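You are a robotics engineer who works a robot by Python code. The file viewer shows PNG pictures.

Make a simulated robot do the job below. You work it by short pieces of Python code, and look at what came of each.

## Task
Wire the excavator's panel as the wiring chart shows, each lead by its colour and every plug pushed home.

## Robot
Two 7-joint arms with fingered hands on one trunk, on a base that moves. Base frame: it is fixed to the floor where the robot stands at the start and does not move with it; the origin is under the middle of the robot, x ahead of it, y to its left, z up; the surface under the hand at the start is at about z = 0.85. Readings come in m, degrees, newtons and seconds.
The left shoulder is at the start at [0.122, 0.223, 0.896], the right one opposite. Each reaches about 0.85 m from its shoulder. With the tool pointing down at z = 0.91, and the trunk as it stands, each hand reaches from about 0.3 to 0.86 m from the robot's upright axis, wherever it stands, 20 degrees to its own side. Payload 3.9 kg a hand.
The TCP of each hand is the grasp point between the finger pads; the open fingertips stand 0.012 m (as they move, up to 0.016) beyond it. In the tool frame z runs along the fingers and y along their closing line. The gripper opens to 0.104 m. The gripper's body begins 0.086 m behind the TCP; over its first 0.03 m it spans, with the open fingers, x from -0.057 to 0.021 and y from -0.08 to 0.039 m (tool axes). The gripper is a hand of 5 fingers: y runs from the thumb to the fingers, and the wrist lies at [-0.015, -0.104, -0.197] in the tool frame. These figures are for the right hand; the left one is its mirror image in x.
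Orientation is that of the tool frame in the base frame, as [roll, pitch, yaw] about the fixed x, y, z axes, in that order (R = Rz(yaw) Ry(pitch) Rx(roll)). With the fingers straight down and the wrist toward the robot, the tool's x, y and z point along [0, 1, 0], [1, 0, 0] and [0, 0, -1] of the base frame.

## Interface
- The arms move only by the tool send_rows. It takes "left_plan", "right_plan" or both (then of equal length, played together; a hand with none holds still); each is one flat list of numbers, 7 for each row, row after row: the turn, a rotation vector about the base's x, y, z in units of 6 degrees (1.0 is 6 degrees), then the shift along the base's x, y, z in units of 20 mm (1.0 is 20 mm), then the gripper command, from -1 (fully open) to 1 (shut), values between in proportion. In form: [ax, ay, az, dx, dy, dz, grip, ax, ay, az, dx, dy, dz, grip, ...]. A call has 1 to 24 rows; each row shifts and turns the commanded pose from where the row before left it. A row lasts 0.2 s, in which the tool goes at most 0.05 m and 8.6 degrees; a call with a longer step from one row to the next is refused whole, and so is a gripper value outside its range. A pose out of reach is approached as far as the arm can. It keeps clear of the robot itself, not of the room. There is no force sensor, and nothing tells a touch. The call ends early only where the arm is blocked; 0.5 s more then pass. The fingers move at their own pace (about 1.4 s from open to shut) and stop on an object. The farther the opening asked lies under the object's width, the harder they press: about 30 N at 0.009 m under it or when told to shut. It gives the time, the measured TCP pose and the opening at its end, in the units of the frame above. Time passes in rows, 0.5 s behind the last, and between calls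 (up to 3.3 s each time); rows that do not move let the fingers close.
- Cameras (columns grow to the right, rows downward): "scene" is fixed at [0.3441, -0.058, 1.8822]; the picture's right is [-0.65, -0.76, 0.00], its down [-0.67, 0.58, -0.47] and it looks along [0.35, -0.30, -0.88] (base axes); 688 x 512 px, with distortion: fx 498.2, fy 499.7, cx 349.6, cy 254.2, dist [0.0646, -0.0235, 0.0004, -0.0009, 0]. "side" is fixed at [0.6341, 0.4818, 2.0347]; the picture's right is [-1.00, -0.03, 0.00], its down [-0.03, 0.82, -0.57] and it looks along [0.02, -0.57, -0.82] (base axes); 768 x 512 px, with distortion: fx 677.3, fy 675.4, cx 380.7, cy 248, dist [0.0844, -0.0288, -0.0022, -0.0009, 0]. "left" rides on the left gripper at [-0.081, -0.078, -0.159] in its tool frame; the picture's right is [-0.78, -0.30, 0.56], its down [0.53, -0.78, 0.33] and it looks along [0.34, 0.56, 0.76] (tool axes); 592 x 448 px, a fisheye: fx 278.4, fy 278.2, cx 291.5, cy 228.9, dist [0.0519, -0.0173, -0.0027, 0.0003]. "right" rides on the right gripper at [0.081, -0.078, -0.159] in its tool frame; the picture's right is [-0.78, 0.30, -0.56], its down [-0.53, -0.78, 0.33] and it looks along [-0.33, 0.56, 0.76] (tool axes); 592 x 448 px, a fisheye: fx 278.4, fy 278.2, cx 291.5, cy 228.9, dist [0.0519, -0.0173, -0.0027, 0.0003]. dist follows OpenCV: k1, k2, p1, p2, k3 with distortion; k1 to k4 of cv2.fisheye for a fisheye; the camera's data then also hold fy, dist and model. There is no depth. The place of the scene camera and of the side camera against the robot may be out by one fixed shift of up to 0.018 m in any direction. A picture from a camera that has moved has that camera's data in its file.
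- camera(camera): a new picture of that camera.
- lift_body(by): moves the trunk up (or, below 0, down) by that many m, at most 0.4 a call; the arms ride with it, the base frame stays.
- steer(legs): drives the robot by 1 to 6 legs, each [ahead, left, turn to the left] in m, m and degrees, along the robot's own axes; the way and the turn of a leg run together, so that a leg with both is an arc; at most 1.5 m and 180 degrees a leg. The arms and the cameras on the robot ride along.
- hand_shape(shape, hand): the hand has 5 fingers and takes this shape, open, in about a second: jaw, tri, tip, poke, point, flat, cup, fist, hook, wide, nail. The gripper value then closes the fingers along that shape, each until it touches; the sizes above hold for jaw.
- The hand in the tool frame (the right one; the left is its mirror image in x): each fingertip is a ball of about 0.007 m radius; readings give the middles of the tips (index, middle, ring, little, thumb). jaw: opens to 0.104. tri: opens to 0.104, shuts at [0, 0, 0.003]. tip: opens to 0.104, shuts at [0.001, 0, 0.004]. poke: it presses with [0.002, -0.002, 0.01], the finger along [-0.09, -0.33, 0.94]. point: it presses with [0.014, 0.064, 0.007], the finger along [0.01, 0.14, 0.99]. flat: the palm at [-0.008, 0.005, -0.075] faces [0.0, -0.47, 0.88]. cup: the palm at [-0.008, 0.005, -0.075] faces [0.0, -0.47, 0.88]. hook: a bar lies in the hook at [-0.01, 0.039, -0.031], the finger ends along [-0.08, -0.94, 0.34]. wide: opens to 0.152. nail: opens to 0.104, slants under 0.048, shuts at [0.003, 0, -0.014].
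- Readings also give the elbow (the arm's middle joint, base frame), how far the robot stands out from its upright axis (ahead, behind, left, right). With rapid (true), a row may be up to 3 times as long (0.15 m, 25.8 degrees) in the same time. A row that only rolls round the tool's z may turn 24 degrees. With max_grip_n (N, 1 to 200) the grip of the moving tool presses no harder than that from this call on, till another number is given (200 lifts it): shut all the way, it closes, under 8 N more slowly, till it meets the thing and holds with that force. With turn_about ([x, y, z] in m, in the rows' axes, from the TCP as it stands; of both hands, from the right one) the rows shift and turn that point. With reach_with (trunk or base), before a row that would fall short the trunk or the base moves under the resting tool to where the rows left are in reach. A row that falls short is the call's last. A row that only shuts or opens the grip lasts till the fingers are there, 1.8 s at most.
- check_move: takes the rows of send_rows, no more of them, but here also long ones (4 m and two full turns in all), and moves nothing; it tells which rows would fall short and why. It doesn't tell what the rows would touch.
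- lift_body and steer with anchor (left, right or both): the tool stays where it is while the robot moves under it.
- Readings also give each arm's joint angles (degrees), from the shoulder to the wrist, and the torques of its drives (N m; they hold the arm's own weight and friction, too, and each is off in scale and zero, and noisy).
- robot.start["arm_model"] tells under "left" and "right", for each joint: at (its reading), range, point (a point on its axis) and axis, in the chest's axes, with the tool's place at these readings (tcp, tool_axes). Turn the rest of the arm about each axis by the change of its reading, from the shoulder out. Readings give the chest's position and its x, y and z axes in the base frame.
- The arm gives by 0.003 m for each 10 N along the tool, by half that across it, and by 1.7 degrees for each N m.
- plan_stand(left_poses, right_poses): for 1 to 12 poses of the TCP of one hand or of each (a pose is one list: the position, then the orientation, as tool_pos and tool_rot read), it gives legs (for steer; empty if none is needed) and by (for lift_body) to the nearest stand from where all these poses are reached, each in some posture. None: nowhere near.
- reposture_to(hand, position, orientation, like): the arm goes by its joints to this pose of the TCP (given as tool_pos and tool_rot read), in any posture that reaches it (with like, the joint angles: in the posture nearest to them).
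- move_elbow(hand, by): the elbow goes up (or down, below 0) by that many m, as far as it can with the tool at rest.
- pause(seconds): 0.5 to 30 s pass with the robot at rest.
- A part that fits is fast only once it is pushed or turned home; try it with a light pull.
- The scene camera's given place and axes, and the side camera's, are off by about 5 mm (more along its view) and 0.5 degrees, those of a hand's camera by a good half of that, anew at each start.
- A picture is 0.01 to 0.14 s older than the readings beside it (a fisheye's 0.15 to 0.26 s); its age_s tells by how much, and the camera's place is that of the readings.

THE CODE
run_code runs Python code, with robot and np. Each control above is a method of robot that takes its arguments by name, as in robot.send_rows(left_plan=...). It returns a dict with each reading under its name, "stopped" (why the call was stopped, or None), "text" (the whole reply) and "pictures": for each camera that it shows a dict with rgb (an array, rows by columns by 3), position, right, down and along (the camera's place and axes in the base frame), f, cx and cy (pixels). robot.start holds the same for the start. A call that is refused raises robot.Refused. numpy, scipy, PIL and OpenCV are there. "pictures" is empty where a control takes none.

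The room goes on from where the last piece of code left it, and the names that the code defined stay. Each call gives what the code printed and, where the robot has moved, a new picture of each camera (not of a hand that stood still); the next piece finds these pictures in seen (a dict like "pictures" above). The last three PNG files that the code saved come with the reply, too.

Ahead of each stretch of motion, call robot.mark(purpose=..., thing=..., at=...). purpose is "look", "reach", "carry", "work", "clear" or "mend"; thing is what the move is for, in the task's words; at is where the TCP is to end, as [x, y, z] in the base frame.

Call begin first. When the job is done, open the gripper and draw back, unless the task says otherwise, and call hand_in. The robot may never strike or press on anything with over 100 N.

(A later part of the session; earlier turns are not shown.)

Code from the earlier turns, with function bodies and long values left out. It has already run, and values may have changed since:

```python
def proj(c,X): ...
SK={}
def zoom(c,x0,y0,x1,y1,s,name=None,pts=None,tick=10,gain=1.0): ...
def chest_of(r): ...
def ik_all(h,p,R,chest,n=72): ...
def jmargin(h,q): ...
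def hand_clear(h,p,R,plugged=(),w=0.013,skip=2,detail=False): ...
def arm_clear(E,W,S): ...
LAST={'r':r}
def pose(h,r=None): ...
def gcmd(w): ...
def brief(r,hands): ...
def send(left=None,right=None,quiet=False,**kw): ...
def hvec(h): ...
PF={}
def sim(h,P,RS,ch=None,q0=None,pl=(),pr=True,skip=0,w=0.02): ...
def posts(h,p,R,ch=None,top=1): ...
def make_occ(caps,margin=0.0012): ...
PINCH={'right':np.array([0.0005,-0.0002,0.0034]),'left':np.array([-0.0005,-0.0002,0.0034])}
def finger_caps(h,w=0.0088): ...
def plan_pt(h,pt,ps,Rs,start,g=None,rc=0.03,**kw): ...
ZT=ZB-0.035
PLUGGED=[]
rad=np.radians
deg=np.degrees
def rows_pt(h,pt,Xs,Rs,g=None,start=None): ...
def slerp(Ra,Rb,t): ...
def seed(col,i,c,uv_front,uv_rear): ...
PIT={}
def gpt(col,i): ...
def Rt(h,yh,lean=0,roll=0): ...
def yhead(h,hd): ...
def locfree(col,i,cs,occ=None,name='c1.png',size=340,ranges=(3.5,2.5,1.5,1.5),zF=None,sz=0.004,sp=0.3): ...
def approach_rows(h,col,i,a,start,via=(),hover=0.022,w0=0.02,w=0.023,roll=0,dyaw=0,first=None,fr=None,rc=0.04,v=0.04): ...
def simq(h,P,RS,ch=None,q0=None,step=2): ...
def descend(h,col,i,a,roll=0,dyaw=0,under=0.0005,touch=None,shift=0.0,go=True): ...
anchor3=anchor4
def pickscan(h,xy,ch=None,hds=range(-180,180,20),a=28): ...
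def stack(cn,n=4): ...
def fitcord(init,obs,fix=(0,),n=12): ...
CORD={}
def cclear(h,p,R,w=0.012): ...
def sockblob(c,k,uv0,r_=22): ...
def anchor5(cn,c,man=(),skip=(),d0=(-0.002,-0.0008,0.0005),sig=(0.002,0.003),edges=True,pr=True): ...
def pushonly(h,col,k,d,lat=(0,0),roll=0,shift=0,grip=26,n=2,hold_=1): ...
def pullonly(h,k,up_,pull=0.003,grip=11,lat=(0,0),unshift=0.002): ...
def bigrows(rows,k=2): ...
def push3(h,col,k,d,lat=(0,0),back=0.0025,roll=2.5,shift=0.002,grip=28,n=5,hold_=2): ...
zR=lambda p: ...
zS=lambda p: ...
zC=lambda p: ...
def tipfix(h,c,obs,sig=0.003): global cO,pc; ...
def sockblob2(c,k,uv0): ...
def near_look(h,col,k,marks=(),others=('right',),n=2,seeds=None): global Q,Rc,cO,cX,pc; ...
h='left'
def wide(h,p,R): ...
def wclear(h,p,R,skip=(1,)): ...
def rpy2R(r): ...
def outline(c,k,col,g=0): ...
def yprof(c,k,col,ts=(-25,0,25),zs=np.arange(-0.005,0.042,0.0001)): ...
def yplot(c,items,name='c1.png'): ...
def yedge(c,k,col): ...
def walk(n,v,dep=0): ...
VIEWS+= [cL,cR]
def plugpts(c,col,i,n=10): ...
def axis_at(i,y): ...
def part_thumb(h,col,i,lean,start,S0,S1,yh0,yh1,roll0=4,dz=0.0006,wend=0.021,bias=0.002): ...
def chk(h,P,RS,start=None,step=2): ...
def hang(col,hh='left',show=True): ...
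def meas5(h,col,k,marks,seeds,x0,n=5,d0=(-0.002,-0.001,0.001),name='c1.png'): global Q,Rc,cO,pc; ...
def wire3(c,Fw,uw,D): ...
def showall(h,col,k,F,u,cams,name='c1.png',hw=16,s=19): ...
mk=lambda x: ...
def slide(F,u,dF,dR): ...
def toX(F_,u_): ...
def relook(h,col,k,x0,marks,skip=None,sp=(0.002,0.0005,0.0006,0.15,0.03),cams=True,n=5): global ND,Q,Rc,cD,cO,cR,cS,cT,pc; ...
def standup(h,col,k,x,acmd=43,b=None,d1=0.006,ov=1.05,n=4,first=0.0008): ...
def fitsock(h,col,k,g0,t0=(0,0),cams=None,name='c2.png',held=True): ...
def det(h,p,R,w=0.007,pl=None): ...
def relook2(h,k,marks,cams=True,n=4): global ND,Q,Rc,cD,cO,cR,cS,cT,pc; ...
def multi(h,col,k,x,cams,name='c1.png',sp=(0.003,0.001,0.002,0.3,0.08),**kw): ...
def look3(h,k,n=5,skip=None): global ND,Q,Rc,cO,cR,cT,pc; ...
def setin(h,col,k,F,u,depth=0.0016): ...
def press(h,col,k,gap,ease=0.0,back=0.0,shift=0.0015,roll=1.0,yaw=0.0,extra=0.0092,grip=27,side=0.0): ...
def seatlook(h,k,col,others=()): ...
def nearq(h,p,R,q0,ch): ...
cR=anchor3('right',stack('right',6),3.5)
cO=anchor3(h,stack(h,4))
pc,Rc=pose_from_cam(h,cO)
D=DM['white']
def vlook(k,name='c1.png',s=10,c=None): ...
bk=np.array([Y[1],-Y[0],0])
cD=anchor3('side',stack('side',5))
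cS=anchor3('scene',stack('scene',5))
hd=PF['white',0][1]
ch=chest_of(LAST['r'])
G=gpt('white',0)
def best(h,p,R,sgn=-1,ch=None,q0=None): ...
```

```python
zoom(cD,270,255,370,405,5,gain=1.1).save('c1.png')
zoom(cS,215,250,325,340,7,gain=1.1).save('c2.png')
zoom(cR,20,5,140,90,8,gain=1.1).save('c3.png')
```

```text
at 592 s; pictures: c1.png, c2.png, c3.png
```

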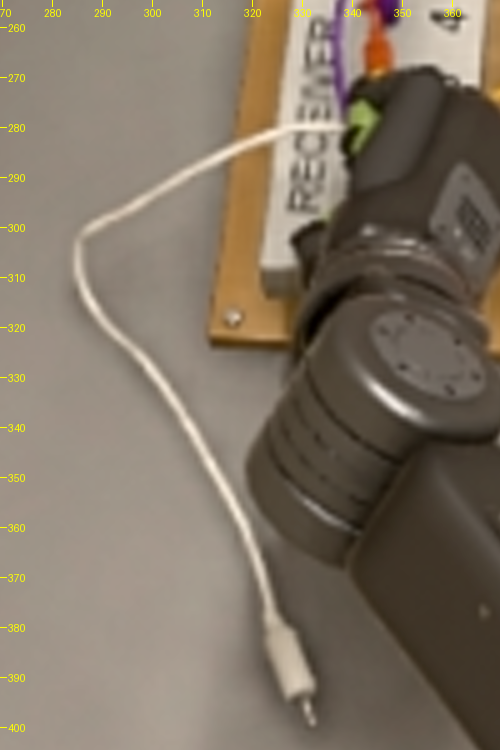

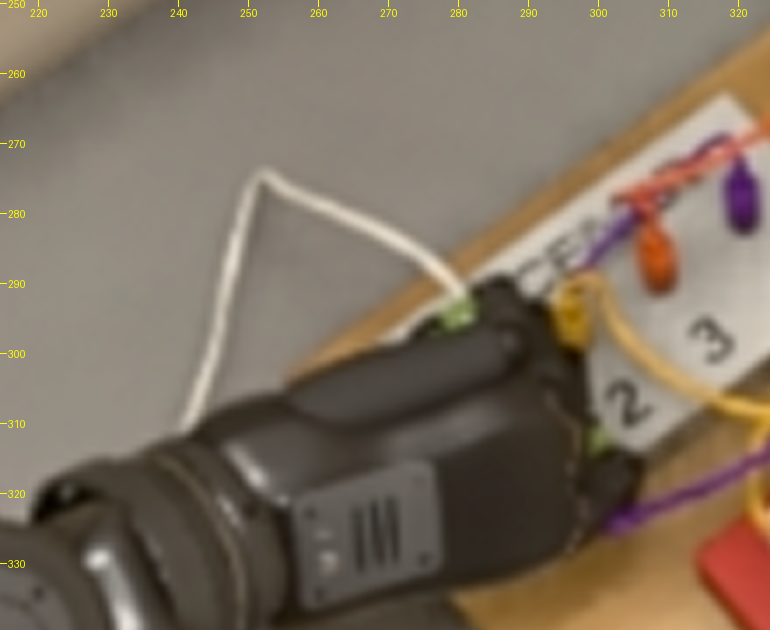

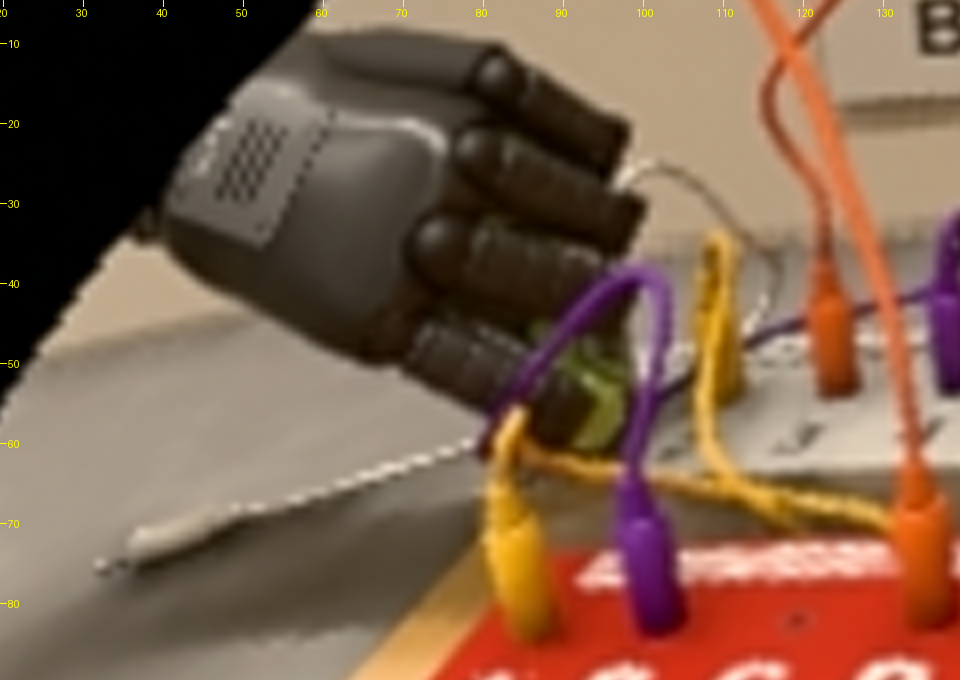

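```python
S=SK['R1'];rear=PF['white',0][0]-hvec(hd)*0.035
CORD['white']=fitcord([S+[0,0,0.035],S+[0.005,0,0.065],S+[0.04,0.0,0.075],[0.82,-0.185,0.91],[0.83,-0.15,0.865],[0.79,-0.09,0.854],rear],
 [(cD,[(337,280),(325,280.5),(312,286),(298,295),(286,302),(285,310),(290,319),(299,329),(310,346),(319,362),(322,372)]),(cS,[(280,291),(272,284),(260,278),(252,275),(248,286),(245,300),(241,310)]),(cR,[(98,26),(103,25.3),(109,29),(115,36),(116,42),(113,46),(78,60),(68,63.5),(56,67.5)])],fix=(0,-1),n=14)
print(np.round(CORD['white'][::6],3).tolist())
st=(pc,Rc);X=pc+Rc@PINCH[h];print(X,pose(h)[0]+pose(h)[1]@PINCH[h])
rows,P,RS=approach_rows(h,'white',0,6,st,via=[X+bk*0.017+[0,0,0.015],[0.705,-0.135,0.945]],hover=0.024,w0=0.017,w=0.023,dyaw=8,fr=[0,0.12,0.95,1],rc=0.025)
print(np.round(rows,2));print(np.round([p+R@PINCH[h] for p,R in zip(P,RS)],3))
for p,R in zip(P,RS): 
    c_=cclear(h,p,R,0.02);print({k:v for k,v in c_.items() if v<25},hand_clear(h,p,R,PLUGGED,0.017,0,True))
chk(h,P,RS,st,1)
```

```text
len 0.344 [0.1, 0.1, 0.1]
[[0.732, -0.191, 0.921], [0.742, -0.196, 0.945], [0.767, -0.195, 0.94], [0.789, -0.192, 0.927], [0.809, -0.188, 0.911], [0.827, -0.186, 0.893], [0.846, -0.183, 0.875], [0.843, -0.168, 0.855], [0.826, -0.149, 0.85], [0.81, -0.129, 0.851], [0.796, -0.108, 0.853], [0.781, -0.087, 0.854], [0.769, -0.064, 0.854], [0.76, -0.04, 0.856]]
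[ 0.7282 -0.1891  0.9027] [ 0.7297 -0.1886  0.9015]
left 11 rows; joint margin [49 45 47 51 46 36 27 18 12 12 13] 
 arm [21 58 80 92 98 97 93 92 80 71 68] 
 hand [ 8 11 32 57 74 73 66 45 25 21 19] 
 q end [  43.   57.  -40.   49.   97. -102. -116.]
at grasp {'table': (3.1, 6), 'back': (19.4, 31)}
[[ 0.    0.   -0.   -0.57  0.72  0.77  0.67]
 [ 0.72  0.53 -0.25 -0.46  1.59  0.94  0.67]
 [ 0.88  0.64 -0.3   0.09  1.16  0.11  0.67]
 [ 0.93  0.68 -0.32  0.26  0.9  -0.21  0.67]
 [ 0.93  0.68 -0.32  0.28  0.89 -0.23  0.65]
 [ 0.93  0.68 -0.32  0.28  0.9  -0.22  0.61]
 [ 0.93  0.68 -0.32  0.28  0.91 -0.21  0.58]
 [ 0.93  0.68 -0.32  0.27  0.91 -0.21  0.56]
 [ 0.85  0.62 -0.29  0.24  0.81 -0.67  0.56]
 [ 0.24  0.17 -0.08  0.04  0.16 -1.13  0.56]
 [ 0.08  0.06 -0.03 -0.    0.01 -0.38  0.56]]
[[ 0.717 -0.175  0.918]
 [ 0.708 -0.143  0.938]
 [ 0.711 -0.121  0.941]
 [ 0.717 -0.104  0.939]
 [ 0.724 -0.087  0.935]
 [ 0.731 -0.07   0.932]
 [ 0.737 -0.053  0.928]
 [ 0.744 -0.036  0.924]
 [ 0.75  -0.021  0.911]
 [ 0.751 -0.018  0.889]
 [ 0.751 -0.018  0.881]]
{'purple': -3, 'white': 19} {'gear': (8.0, 32), 'blocks': (24.9, 1), 'plugs': (14.1, 1)}
{} {'gear': (10.8, 32)}
{} {}
{} {}
{} {}
{} {}
{} {}
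{} {}
{} {'back': (25.3, 31)}
{} {'back': (20.6, 31)}
{} {'table': (23.2, 0), 'back': (19.4, 31)}
every row is in reach
left fingertips at the last pose, as now bent (base frame): [[0.741, -0.017, 0.881], [0.762, -0.031, 0.924], [0.773, -0.045, 0.929], [0.779, -0.055, 0.933], [0.763, -0.013, 0.881]]
at 592 s; pictures: scene, side
```

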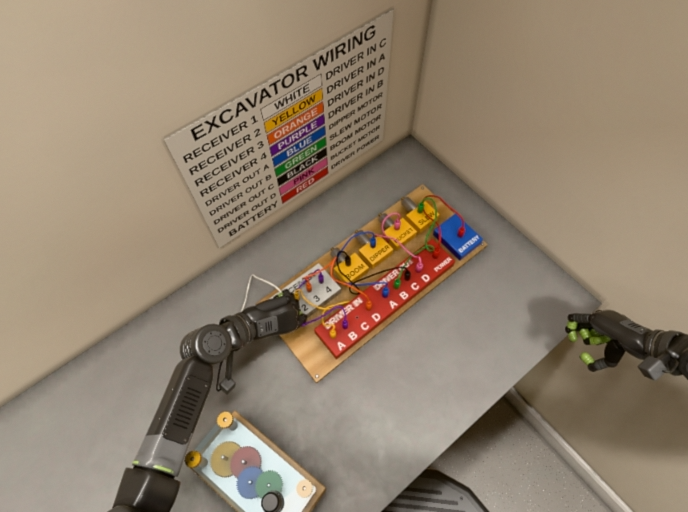

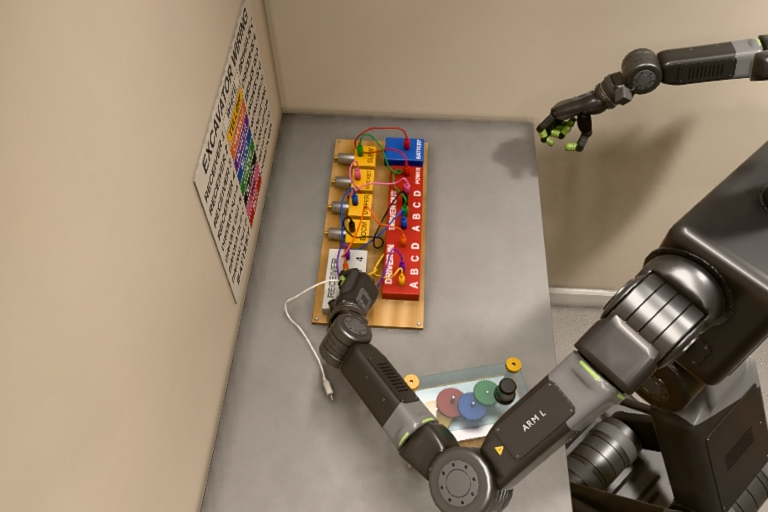

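```python
rows,P,RS=approach_rows(h,'white',0,6,st,via=[X+[-0.009,0.012,0.014],[0.722,-0.14,0.95]],hover=0.024,w0=0.018,w=0.023,dyaw=8,fr=[0.1,0.3,0.95,1],rc=0.02)
print(np.round(rows,2));print(np.round([p+R@PINCH[h] for p,R in zip(P,RS)],3))
for p,R in zip(P,RS): 
    c_=cclear(h,p,R,0.02);print({k:v for k,v in c_.items() if v<25},hand_clear(h,p,R,PLUGGED,0.018,0,True))
print([round(1000*hand_clear(h,pc+(P[0]-pc)*f,slerp(Rc,RS[0],f),PLUGGED,0.018,0),1) for f in (0,.25,.5,.75,1)],hand_clear(h,pc,Rc,PLUGGED,0.018,0,True))
chk(h,P,RS,st,1)
```

```text
left 10 rows; joint margin [52 51 54 44 34 25 17 12 12 13] 
 arm [33 66 89 89 88 87 84 81 71 68] 
 hand [10 24 46 63 77 64 43 25 21 19] 
 q end [  43.   57.  -40.   49.   97. -102. -116.]
at grasp {'table': (3.1, 6), 'back': (19.4, 31)}
[[ 0.59  0.43 -0.2  -0.33  0.53  0.53  0.65]
 [ 0.95  0.69 -0.33 -0.12  1.1   0.94  0.65]
 [ 0.95  0.69 -0.33  0.11  1.28  0.55  0.65]
 [ 0.95  0.69 -0.33  0.21  1.21 -0.25  0.65]
 [ 0.95  0.69 -0.33  0.22  1.21 -0.32  0.62]
 [ 0.95  0.69 -0.33  0.22  1.21 -0.31  0.59]
 [ 0.95  0.69 -0.33  0.22  1.22 -0.3   0.56]
 [ 0.86  0.63 -0.3   0.19  1.08 -0.73  0.56]
 [ 0.23  0.17 -0.08  0.01  0.11 -1.16  0.56]
 [ 0.08  0.06 -0.03 -0.    0.01 -0.39  0.56]]
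[[ 0.722 -0.179  0.914]
 [ 0.721 -0.157  0.934]
 [ 0.724 -0.133  0.947]
 [ 0.729 -0.109  0.943]
 [ 0.735 -0.086  0.937]
 [ 0.74  -0.063  0.932]
 [ 0.746 -0.04   0.926]
 [ 0.75  -0.02   0.912]
 [ 0.751 -0.018  0.889]
 [ 0.751 -0.018  0.881]]
{'purple': -7, 'yellow': 22, 'white': 13} {'gear': (19.7, 32), 'blocks': (21.1, 1), 'plugs': (9.0, 1)}
{'purple': 17} {'gear': (29.8, 32), 'plugs': (23.9, 0)}
{} {}
{} {}
{} {}
{} {}
{} {}
{} {'back': (24.6, 31)}
{} {'back': (20.6, 31)}
{} {'table': (23.2, 0), 'back': (19.4, 31)}
[np.float64(-0.5), np.float64(2.0), np.float64(4.1), np.float64(6.5), np.float64(9.0)] {'gear': (23.1, 32), 'blocks': (9.4, 1), 'plugs': (-0.5, 11)}
every row is in reach
left fingertips at the last pose, as now bent (base frame): [[0.741, -0.017, 0.881], [0.762, -0.031, 0.924], [0.773, -0.045, 0.929], [0.779, -0.055, 0.934], [0.763, -0.013, 0.881]]
at 592 s; pictures: scene, side
```

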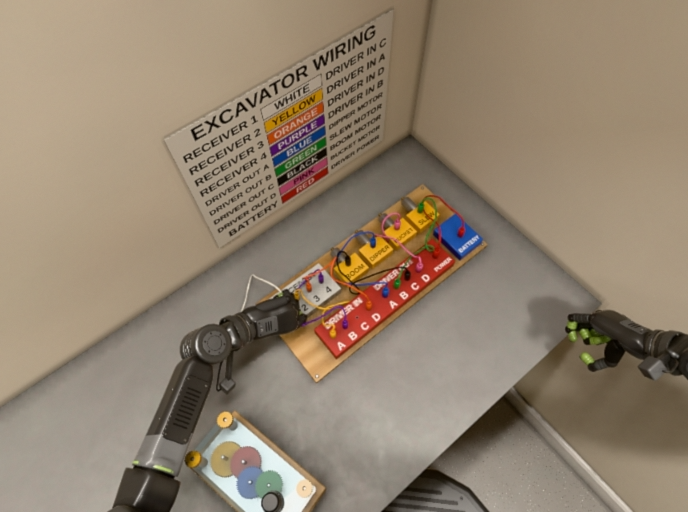

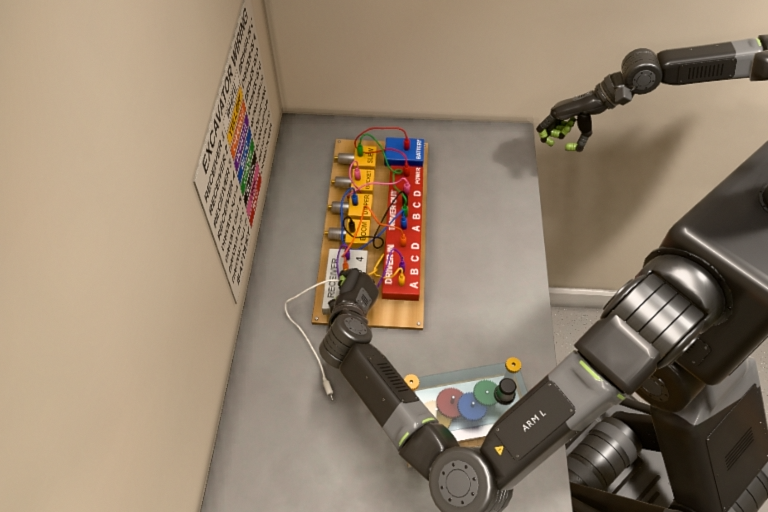

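```python
robot.mark(purpose='clear',thing='white plug in RECEIVER 1',at=list(map(float,P[2])))
r=send(left=np.r_[[[0,0,0,0,0,0,gcmd(0.018)]],rows[:3]],max_grip_n=20)
look3(h,'R1');VIEWS['R1b']=cO if isinstance(VIEWS,dict) else None
vlook('R1',s=9)
zoom(cR,20,5,140,90,8,gain=1.1).save('c2.png')
```

```text
t 594.7 stopped: None chest [0.1117, -0.079, 1.2524] base [0.1312, -0.1003, -45.7]
left [0.732, -0.1431, 0.9352] [179.6, -30.9, -46.9] open 0.0191 
   q [13.6, 68.0, -17.2, 90.3, 109.2, -60.4, -107.1] elbow [0.5496, 0.2208, 1.1321] 
   tips [-0.0035, 0.0167, -0.0141] [-0.0018, -0.0168, -0.0144] tau [8.53, 12.75, 6.44, 3.1, 0.73, 0.27, 0.17]
[-0.4  0.8  1.7 -0.4 -0.3 -0.1] [0.4 0.3 0.4 1.  1.2 1. ] ['lR1', 'tR1', 'lIA', 'tIA', 'lIB', 'tIB', 'tID', 'tOA', 'tOB', 'tOC', 'l1PW']
(with 270 edges) Traceback (most recent call last):
  File "code478", line 3, in <module>
    look3(h,'R1');VIEWS['R1b']=cO if isinstance(VIEWS,dict) else None
                  ~~~~~^^^^^^^
TypeError: list indices must be integers or slices, not str
at 595 s; pictures: scene, left, side
```

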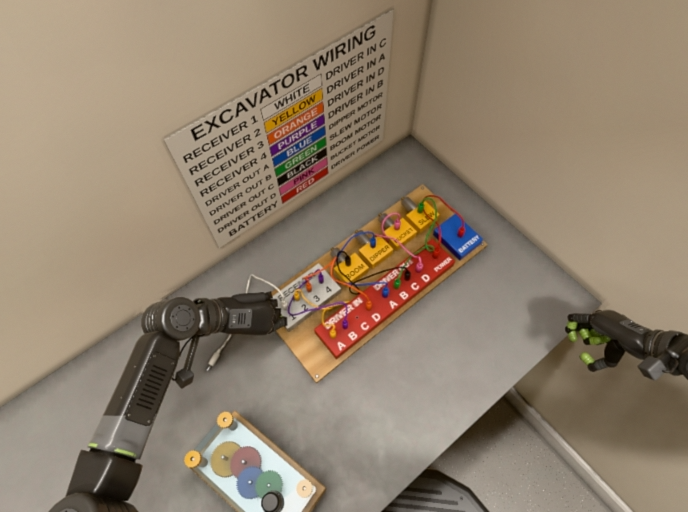

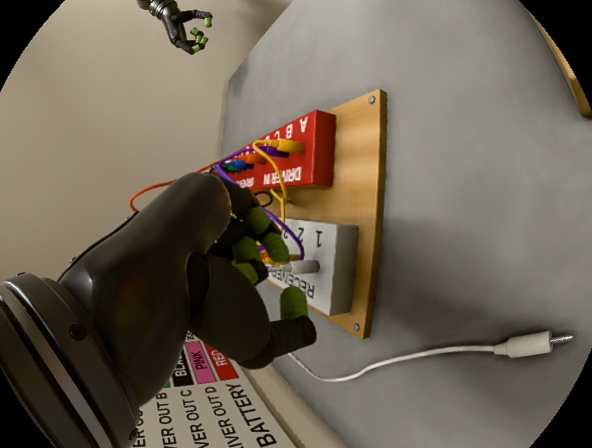

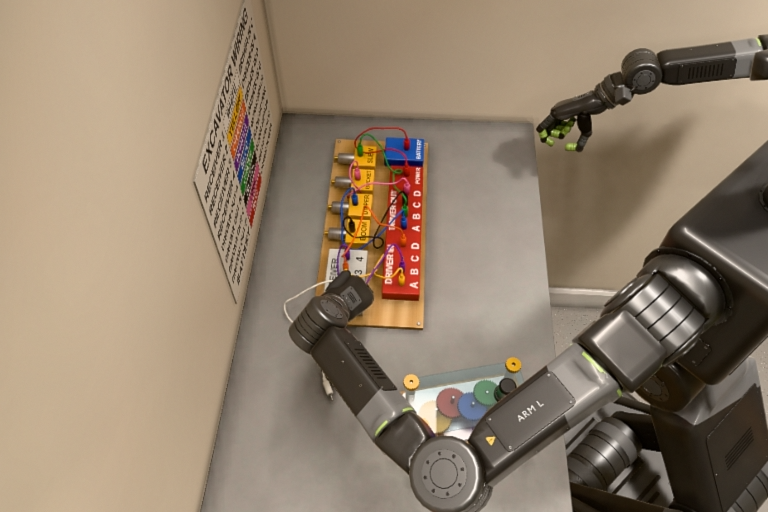

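```python
print(type(VIEWS[0]),len(VIEWS));VIEWS.append(cO)
vlook('R1',s=9)
cS=anchor3('scene',stack('scene',5))
locfree('white',0,[cO,cS,cR],sz=0.0005,sp=0.03,size=460,ranges=(2.5,1.5,1.2),name='c2.png')
zoom(cR,60,15,140,90,11,gain=1.1).save('c3.png')
```

```text
<class 'dict'> 10
white 0 [ 0.7444 -0.0032  0.8573] [113.8  -0.7] moved [0.1 0.5 0.3] [45, 47, 45] rms 0.53 pin over table 4.3
at 595 s; pictures: c1.png, c2.png, c3.png
```

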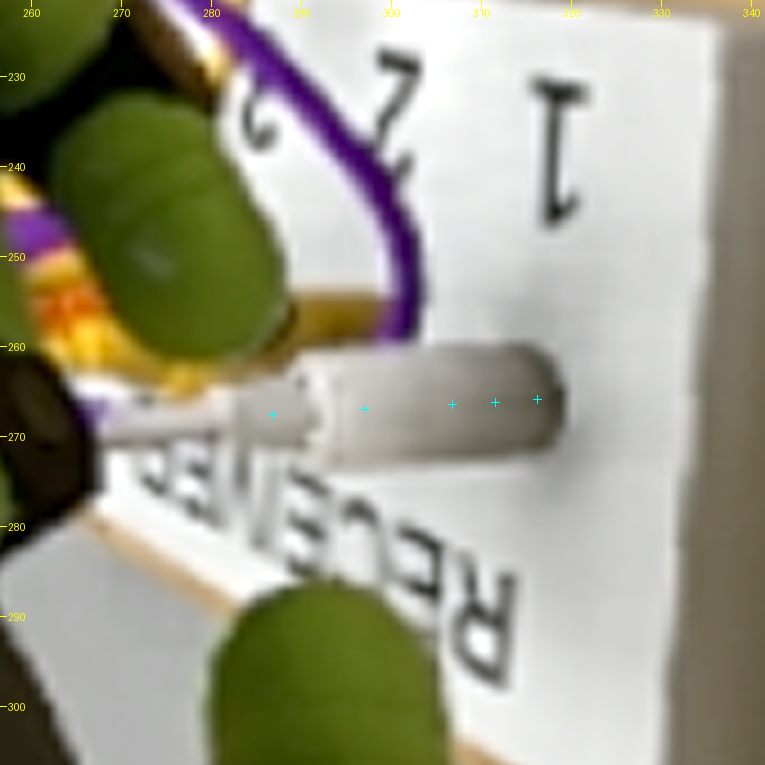

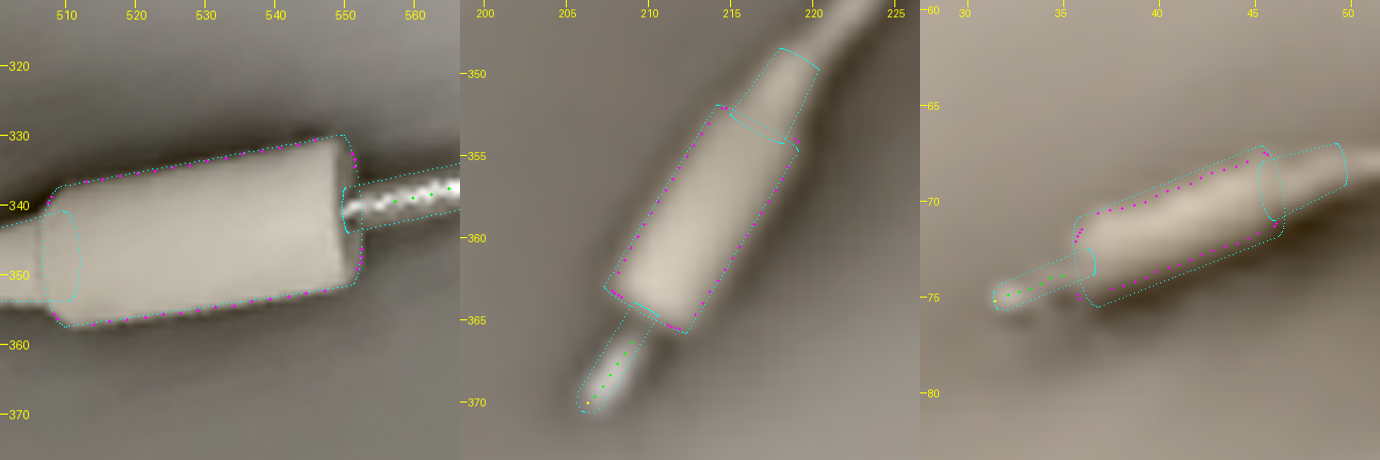

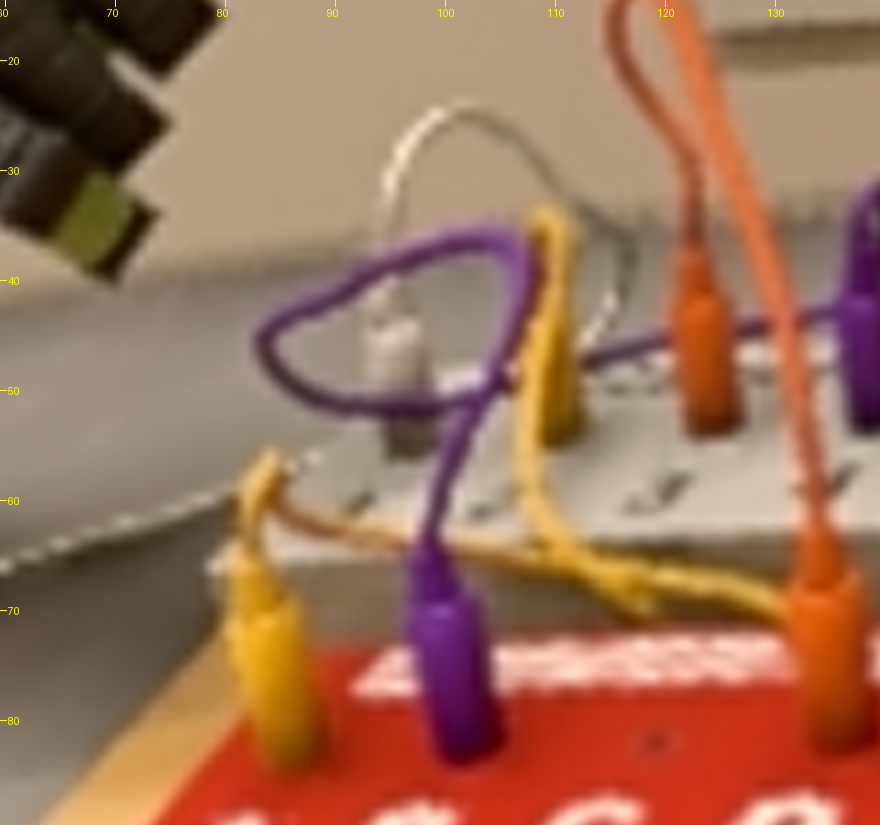

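```python
PF['white',0][0][2]=ZT+D['R'];PIT['white',0]=0;G=gpt('white',0);hd=PF['white',0][1]
st=(pc,Rc)
R=Rt(h,yhead(h,hd)+6,6);T=np.r_[G[:2],ZT+0.0085]
rows,P,RS=plan_pt(h,PINCH[h],[T+[-0.002,-0.004,0.05],T+[0,0,0.02],T],[slerp(Rc,R,0.92),R,R],st,rc=0.03,e0=0.8,v=0.04)
rows[:,6]=np.interp(np.arange(len(rows)),[0,3],[gcmd(0.02),gcmd(0.024)])
print(np.round(rows,2));print(np.round([p+R_@PINCH[h] for p,R_ in zip(P,RS)],3));sim(h,P,RS,pl=PLUGGED,skip=2);chk(h,P,RS,st,1)
print(np.round((pc+Rc@PINCH[h]-pose(h)[0]-pose(h)[1]@PINCH[h])*1000,1))
```

```text
[[ 0.57  0.41 -0.24  0.11  0.69 -0.26  0.62]
 [ 0.91  0.65 -0.38  0.17  1.1  -0.4   0.59]
 [ 0.91  0.65 -0.38  0.17  1.11 -0.4   0.56]
 [ 0.91  0.65 -0.38  0.17  1.12 -0.39  0.54]
 [ 0.91  0.65 -0.38  0.17  1.1  -0.42  0.54]
 [ 0.66  0.47 -0.28  0.18  0.9  -1.19  0.54]
 [ 0.13  0.09 -0.06  0.03  0.08 -1.13  0.54]
 [ 0.    0.    0.    0.    0.   -0.38  0.54]]
[[ 0.727 -0.12   0.943]
 [ 0.732 -0.099  0.936]
 [ 0.737 -0.078  0.929]
 [ 0.741 -0.057  0.922]
 [ 0.746 -0.036  0.913]
 [ 0.75  -0.019  0.89 ]
 [ 0.751 -0.018  0.867]
 [ 0.751 -0.018  0.86 ]]
left 8 rows; joint margin [49 39 30 22 14 12 13 13] 
 arm [93 90 87 85 78 72 64 62] 
 hand [55 67 74 54 35 21 13  6] 
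 q end [  45.   54.  -43.   43.   96. -102. -122.]
every row is in reach
left fingertips at the last pose, as now bent (base frame): [[0.736, -0.026, 0.859], [0.762, -0.029, 0.89], [0.773, -0.042, 0.897], [0.78, -0.052, 0.902], [0.766, -0.01, 0.86]]
[-2.3  1.7  1.5]
at 595 s; pictures: scene, side
```

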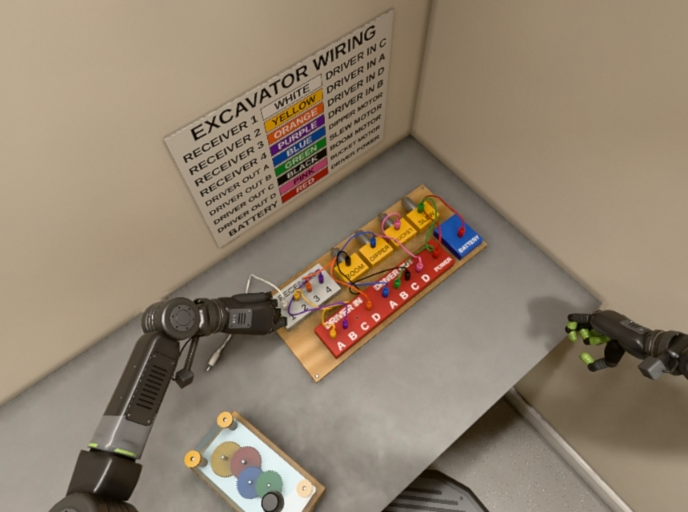

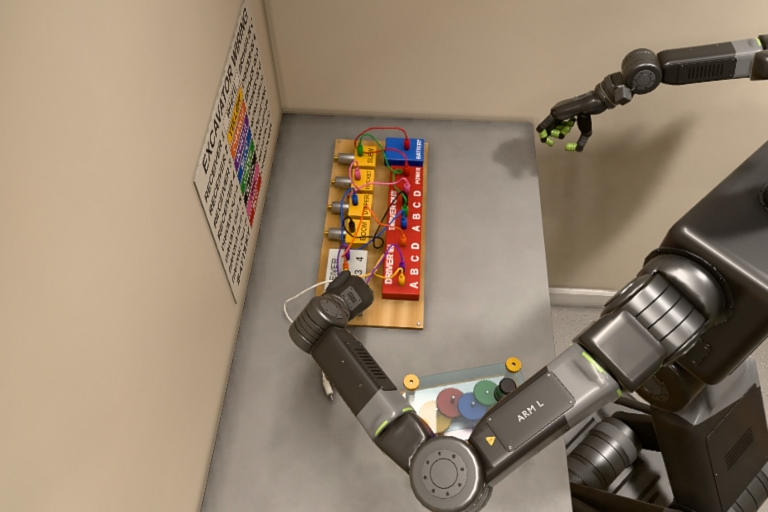

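```python
rows,P,RS=plan_pt(h,PINCH[h],[T+[-0.002,-0.004,0.05],T+[0,0,0.021]],[slerp(Rc,R,0.92),R],st,rc=0.03,e0=0.8,v=0.04)
rows[:,6]=np.interp(np.arange(len(rows)),[0,3],[gcmd(0.02),gcmd(0.023)])
robot.mark(purpose='reach',thing='white plug (free end)',at=list(map(float,P[-1])))
r=send(left=rows)
look3(h,'IC')
cD=anchor3('side',stack('side',3));cS=anchor3('scene',stack('scene',3))
occ=make_occ([(pc+Rc@a_,pc+Rc@b_,r_) for a_,b_,r_ in finger_caps(h,0.023)],0.001)
F0=PF['white',0][0].copy()
locfree('white',0,[cO],occ=occ,sz=0.0002,sp=0.02,size=560,ranges=(4,2.5,1.5,1.2),name='c1.png')
print(np.round((pc+Rc@PINCH[h]-gpt('white',0))*1000,1),np.round((pc+Rc@PINCH[h]-pose(h)[0]-pose(h)[1]@PINCH[h])*1000,1))
```

```text
t 597.5 stopped: None chest [0.1121, -0.0793, 1.2524] base [0.1312, -0.1003, -45.7]
left [0.7525, -0.0186, 0.8643] [179.8, 6.2, -60.2] open 0.022 
   q [42.7, 55.1, -37.1, 47.1, 93.1, -105.3, -118.7] elbow [0.5884, 0.1237, 1.1159] 
   tips [-0.0031, 0.0185, -0.0142] [-0.0019, -0.0194, -0.0145] tau [11.04, 10.83, 3.96, 2.85, 0.58, -0.52, 0.06]
(with 82 edges) [ 0.1  0.7  0.9 -1.3  0.4  1.8] [0.7 0.7 0.7 1.2 2.  1.6] ['lIA', 'tIA', 'tIB', 'tIC', 'tOA']
(with 270 edges) white 0 [ 0.7451 -0.0046  0.857 ] [114.2  -0.4] moved [ 0.8 -1.4  0. ] [36] rms 0.69 pin over table 4.1
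[-0.2  1.6 25.1] [-2.  -0.5  3.6]
at 598 s; pictures: scene, left, side, c1.png
```

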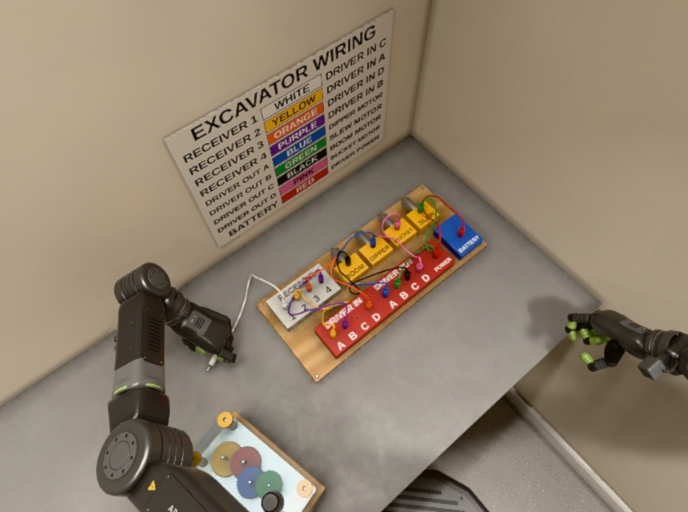

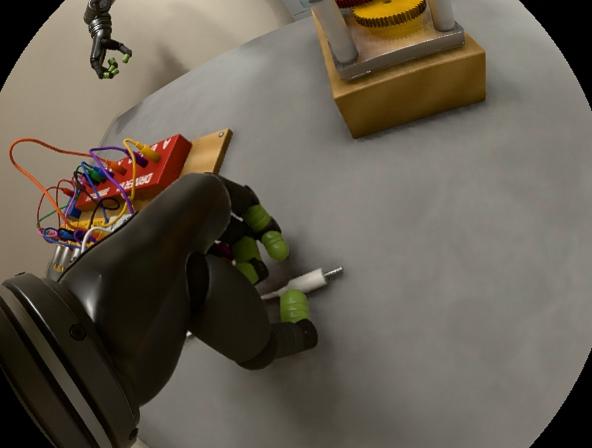

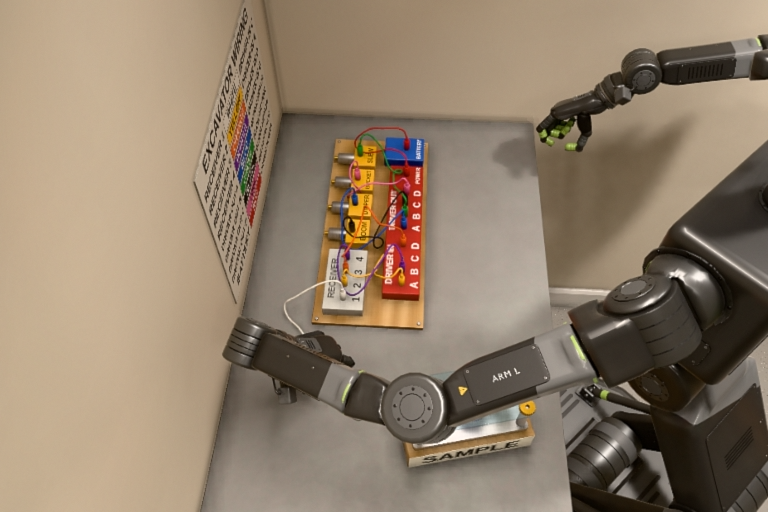

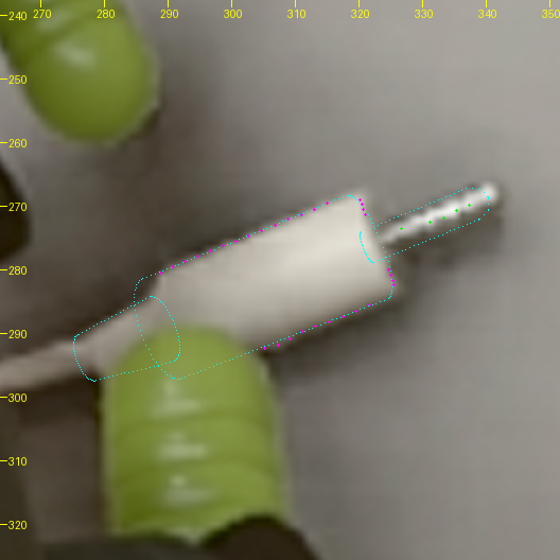

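```python
descend(h,'white',0,6,dyaw=6,touch=ZT+0.0085)
brief(LAST['r'],[h])
look3(h,'IC')
m=np.round(proj(cO,pc+Rc@PINCH[h])[0]).astype(int);zoom(cO,m[0]-40,m[1]-40,m[0]+55,m[1]+40,8,gain=1.3).save('c1.png');print(np.round((pc+Rc@PINCH[h]-gpt('white',0))*1000,1))
```

```text
closed: opening 0.0096 tips [-0.004, 0.0101, -0.0145] [-0.0022, -0.0137, -0.0161]
t 599.7 stopped: None chest [0.1119, -0.0793, 1.2524] base [0.1312, -0.1003, -45.7]
left [0.7525, -0.0201, 0.8421] [179.9, 5.7, -59.6] open 0.0096 
   q [42.1, 53.0, -37.4, 43.3, 91.9, -103.0, -121.4] elbow [0.5887, 0.1168, 1.1101] 
   tips [-0.004, 0.0101, -0.0145] [-0.0022, -0.0137, -0.0161] tau [11.97, 9.99, 3.5, 2.96, 0.52, -0.48, 0.06]
(with 100 edges) [-0.3  0.1  3.4  2.7  0.1 -0. ] [0.7 0.6 0.7 1.2 2.  1.5] ['lIA', 'tIA', 'tID', 'tOA']
(with 270 edges) [-0.1  1.4  3.3]
at 600 s; pictures: scene, left, side, c1.png
```

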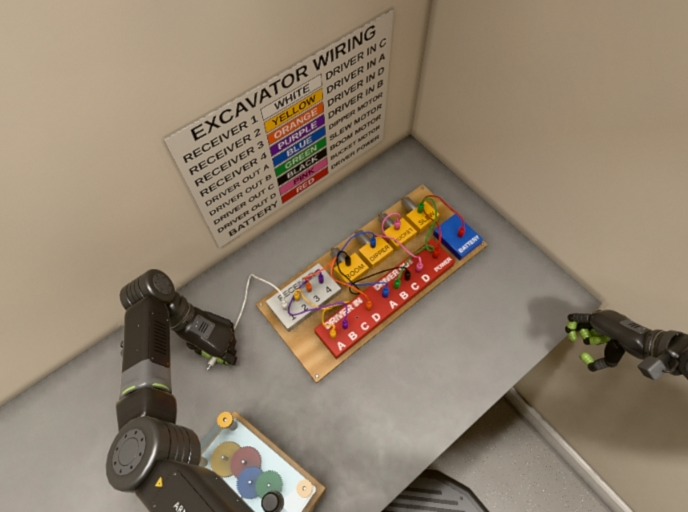

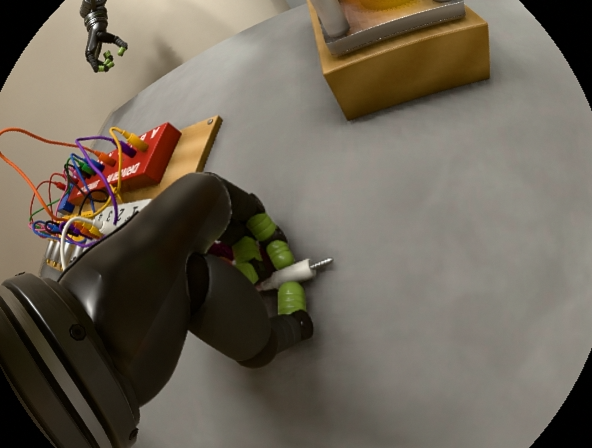

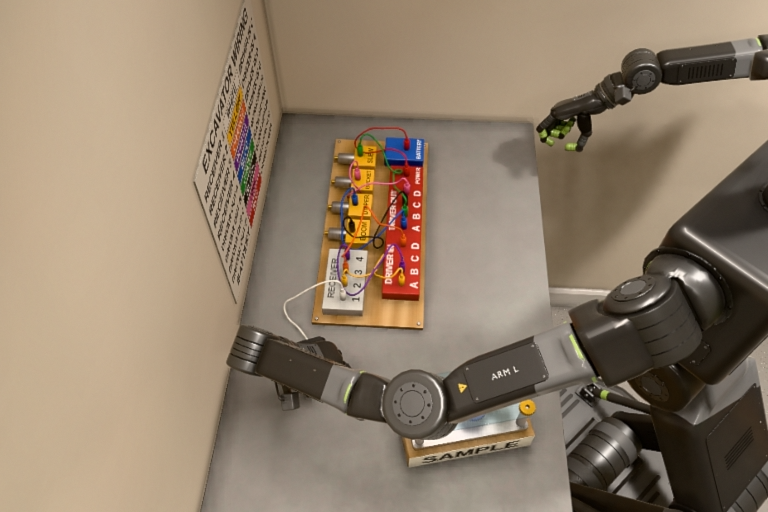

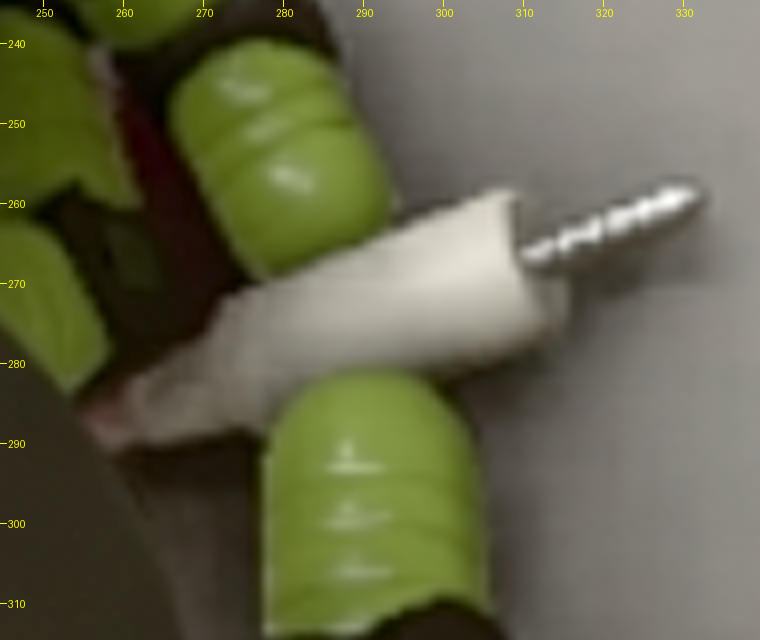

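```python
st=pose(h);X=st[0]+st[1]@PINCH[h];print(X)
fs=np.array([0.1,0.3,0.53,0.76,0.94,1,1,1]);ln=[6,6,7,9,12,16,22,27];T=np.array([0.716,-0.040,X[2]])
Xs=[X+(T-X)*f+[0,0,z] for f,z in zip(fs,[.002,.0025,.0025,.0025,.002,.0015,.0015,.0015])]
Rs=[Rt(h,yhead(h,hd)+6+31*f,l) for f,l in zip(fs,ln)]
rows,P,RS=rows_pt(h,PINCH[h],Xs,Rs,start=st);rows[:,6]=[1,1,1,1,1,gcmd(0.019),gcmd(0.019),gcmd(0.019)]
print(np.round(rows,2),np.round(np.linalg.norm(rows[:,:3],axis=1)*6,1))
for p,R in zip(P,RS): print(hand_clear(h,p,R,PLUGGED,0.02,2,True),cclear(h,p,R)['white'])
simq(h,P,RS);chk(h,P,RS,st,1)
```

```text
[ 0.7534 -0.0184  0.8564]
[[ 0.05  0.01  0.42 -0.18 -0.11  0.1   1.  ]
 [-0.    0.    1.03 -0.36 -0.22  0.02  1.  ]
 [ 0.12  0.11  1.19 -0.43 -0.24 -0.    1.  ]
 [ 0.22  0.25  1.19 -0.44 -0.24 -0.    1.  ]
 [ 0.28  0.42  0.93 -0.36 -0.18 -0.02  1.  ]
 [ 0.33  0.58  0.31 -0.15 -0.04 -0.02  0.63]
 [ 0.49  0.87 -0.   -0.06  0.04  0.01  0.63]
 [ 0.41  0.73 -0.   -0.05  0.03  0.02  0.63]] [2.5 6.2 7.2 7.4 6.3 4.4 6.  5. ]
{'table': (4.5, 6), 'back': (20.8, 31)} 10
{'table': (5.0, 6)} 10
{'table': (5.0, 6)} 13
{'table': (4.9, 6)} 18
{'table': (4.2, 6)} 21
{'table': (3.5, 6)} 18
{'table': (3.2, 6)} 12
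{'table': (2.8, 6), 'back': (24.3, 31)} 8
0 [  41   53  -35   44   91 -103 -118] m 12 dq 3
2 [  33   58  -33   55  100  -93 -103] m 22 dq 8
4 [ 28  60 -31  60 104 -88 -88] m 27 dq 7
6 [ 36  54 -34  49 101 -97 -85] m 18 dq 8
7 [  41   51  -37   40   98 -102  -86] m 13 dq 8
every row is in reach
left fingertips at the last pose, as now bent (base frame): [[0.708, -0.05, 0.859], [0.738, -0.051, 0.883], [0.756, -0.058, 0.884], [0.768, -0.064, 0.884], [0.722, -0.031, 0.86]]
at 600 s; pictures: scene, side
```

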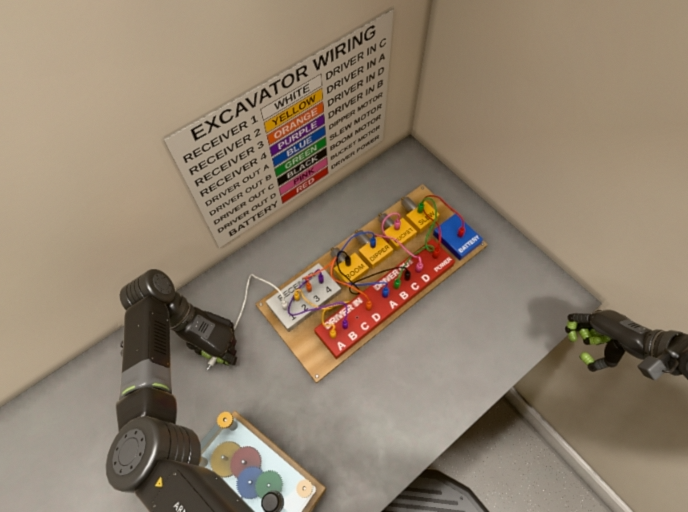

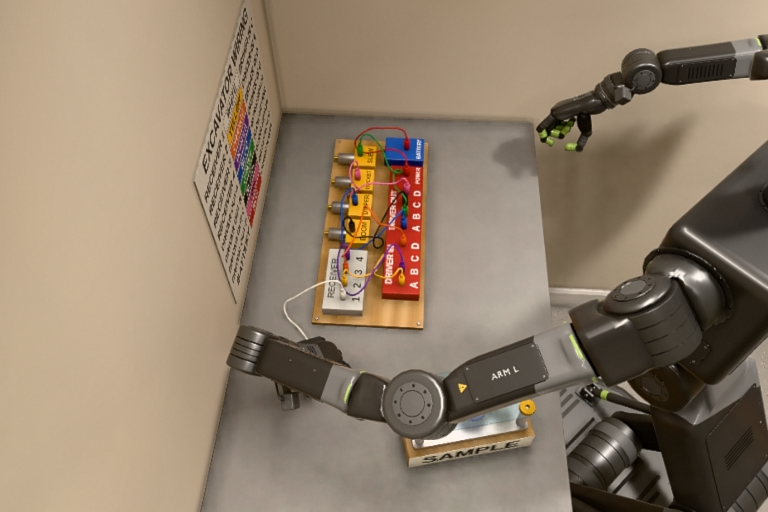

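```python
T=np.array([0.709,-0.043,X[2]])
Xs=[X+(T-X)*f+[0,0,z] for f,z in zip(fs,[.002,.0025,.0025,.0025,.002,.0015,.0015,.0015])]
rows,P,RS=rows_pt(h,PINCH[h],Xs,Rs,start=st);rows[:,6]=[1,1,1,1,1,gcmd(0.019),gcmd(0.019),gcmd(0.019)]
robot.mark(purpose='carry',thing='white plug: draw it clear of the wall for the leaning grip',at=list(map(float,P[-1])))
r=send(left=rows)
look3(h,'IC')
m=np.round(proj(cO,pc+Rc@PINCH[h])[0]).astype(int);zoom(cO,m[0]-40,m[1]-40,m[0]+55,m[1]+40,8,gain=1.3).save('c1.png');print(pc+Rc@PINCH[h],pose(h)[0]+pose(h)[1]@PINCH[h])
```

```text
t 601.9 stopped: None chest [0.1128, -0.0804, 1.2554] base [0.1312, -0.1003, -45.7]
left [0.7034, -0.043, 0.845] [-179.7, 27.1, -29.5] open 0.0191 
   q [38.3, 51.8, -36.1, 45.3, 99.9, -101.0, -83.3] elbow [0.5757, 0.1161, 1.0997] 
   tips [-0.0028, 0.0174, -0.0134] [-0.0012, -0.018, -0.0152] tau [11.78, 10.0, 3.52, 2.98, 0.71, -0.56, 0.04]
[ 0.8 -0.4  0.6 -3.3  0.5  1.4] [0.3 0.3 0.3 0.9 1.1 0.9] ['lR1', 'tR1', 'tR2', 'lIA', 'tIA', 'tIC', 'tID', 'lOA', 'tOB', 'l1BOOM', 'l0DIP', 'l1DIP', 'l0BUC']
(with 269 edges) [ 0.7074 -0.0449  0.8602] [ 0.7079 -0.0438  0.8587]
at 602 s; pictures: scene, left, side, c1.png
```

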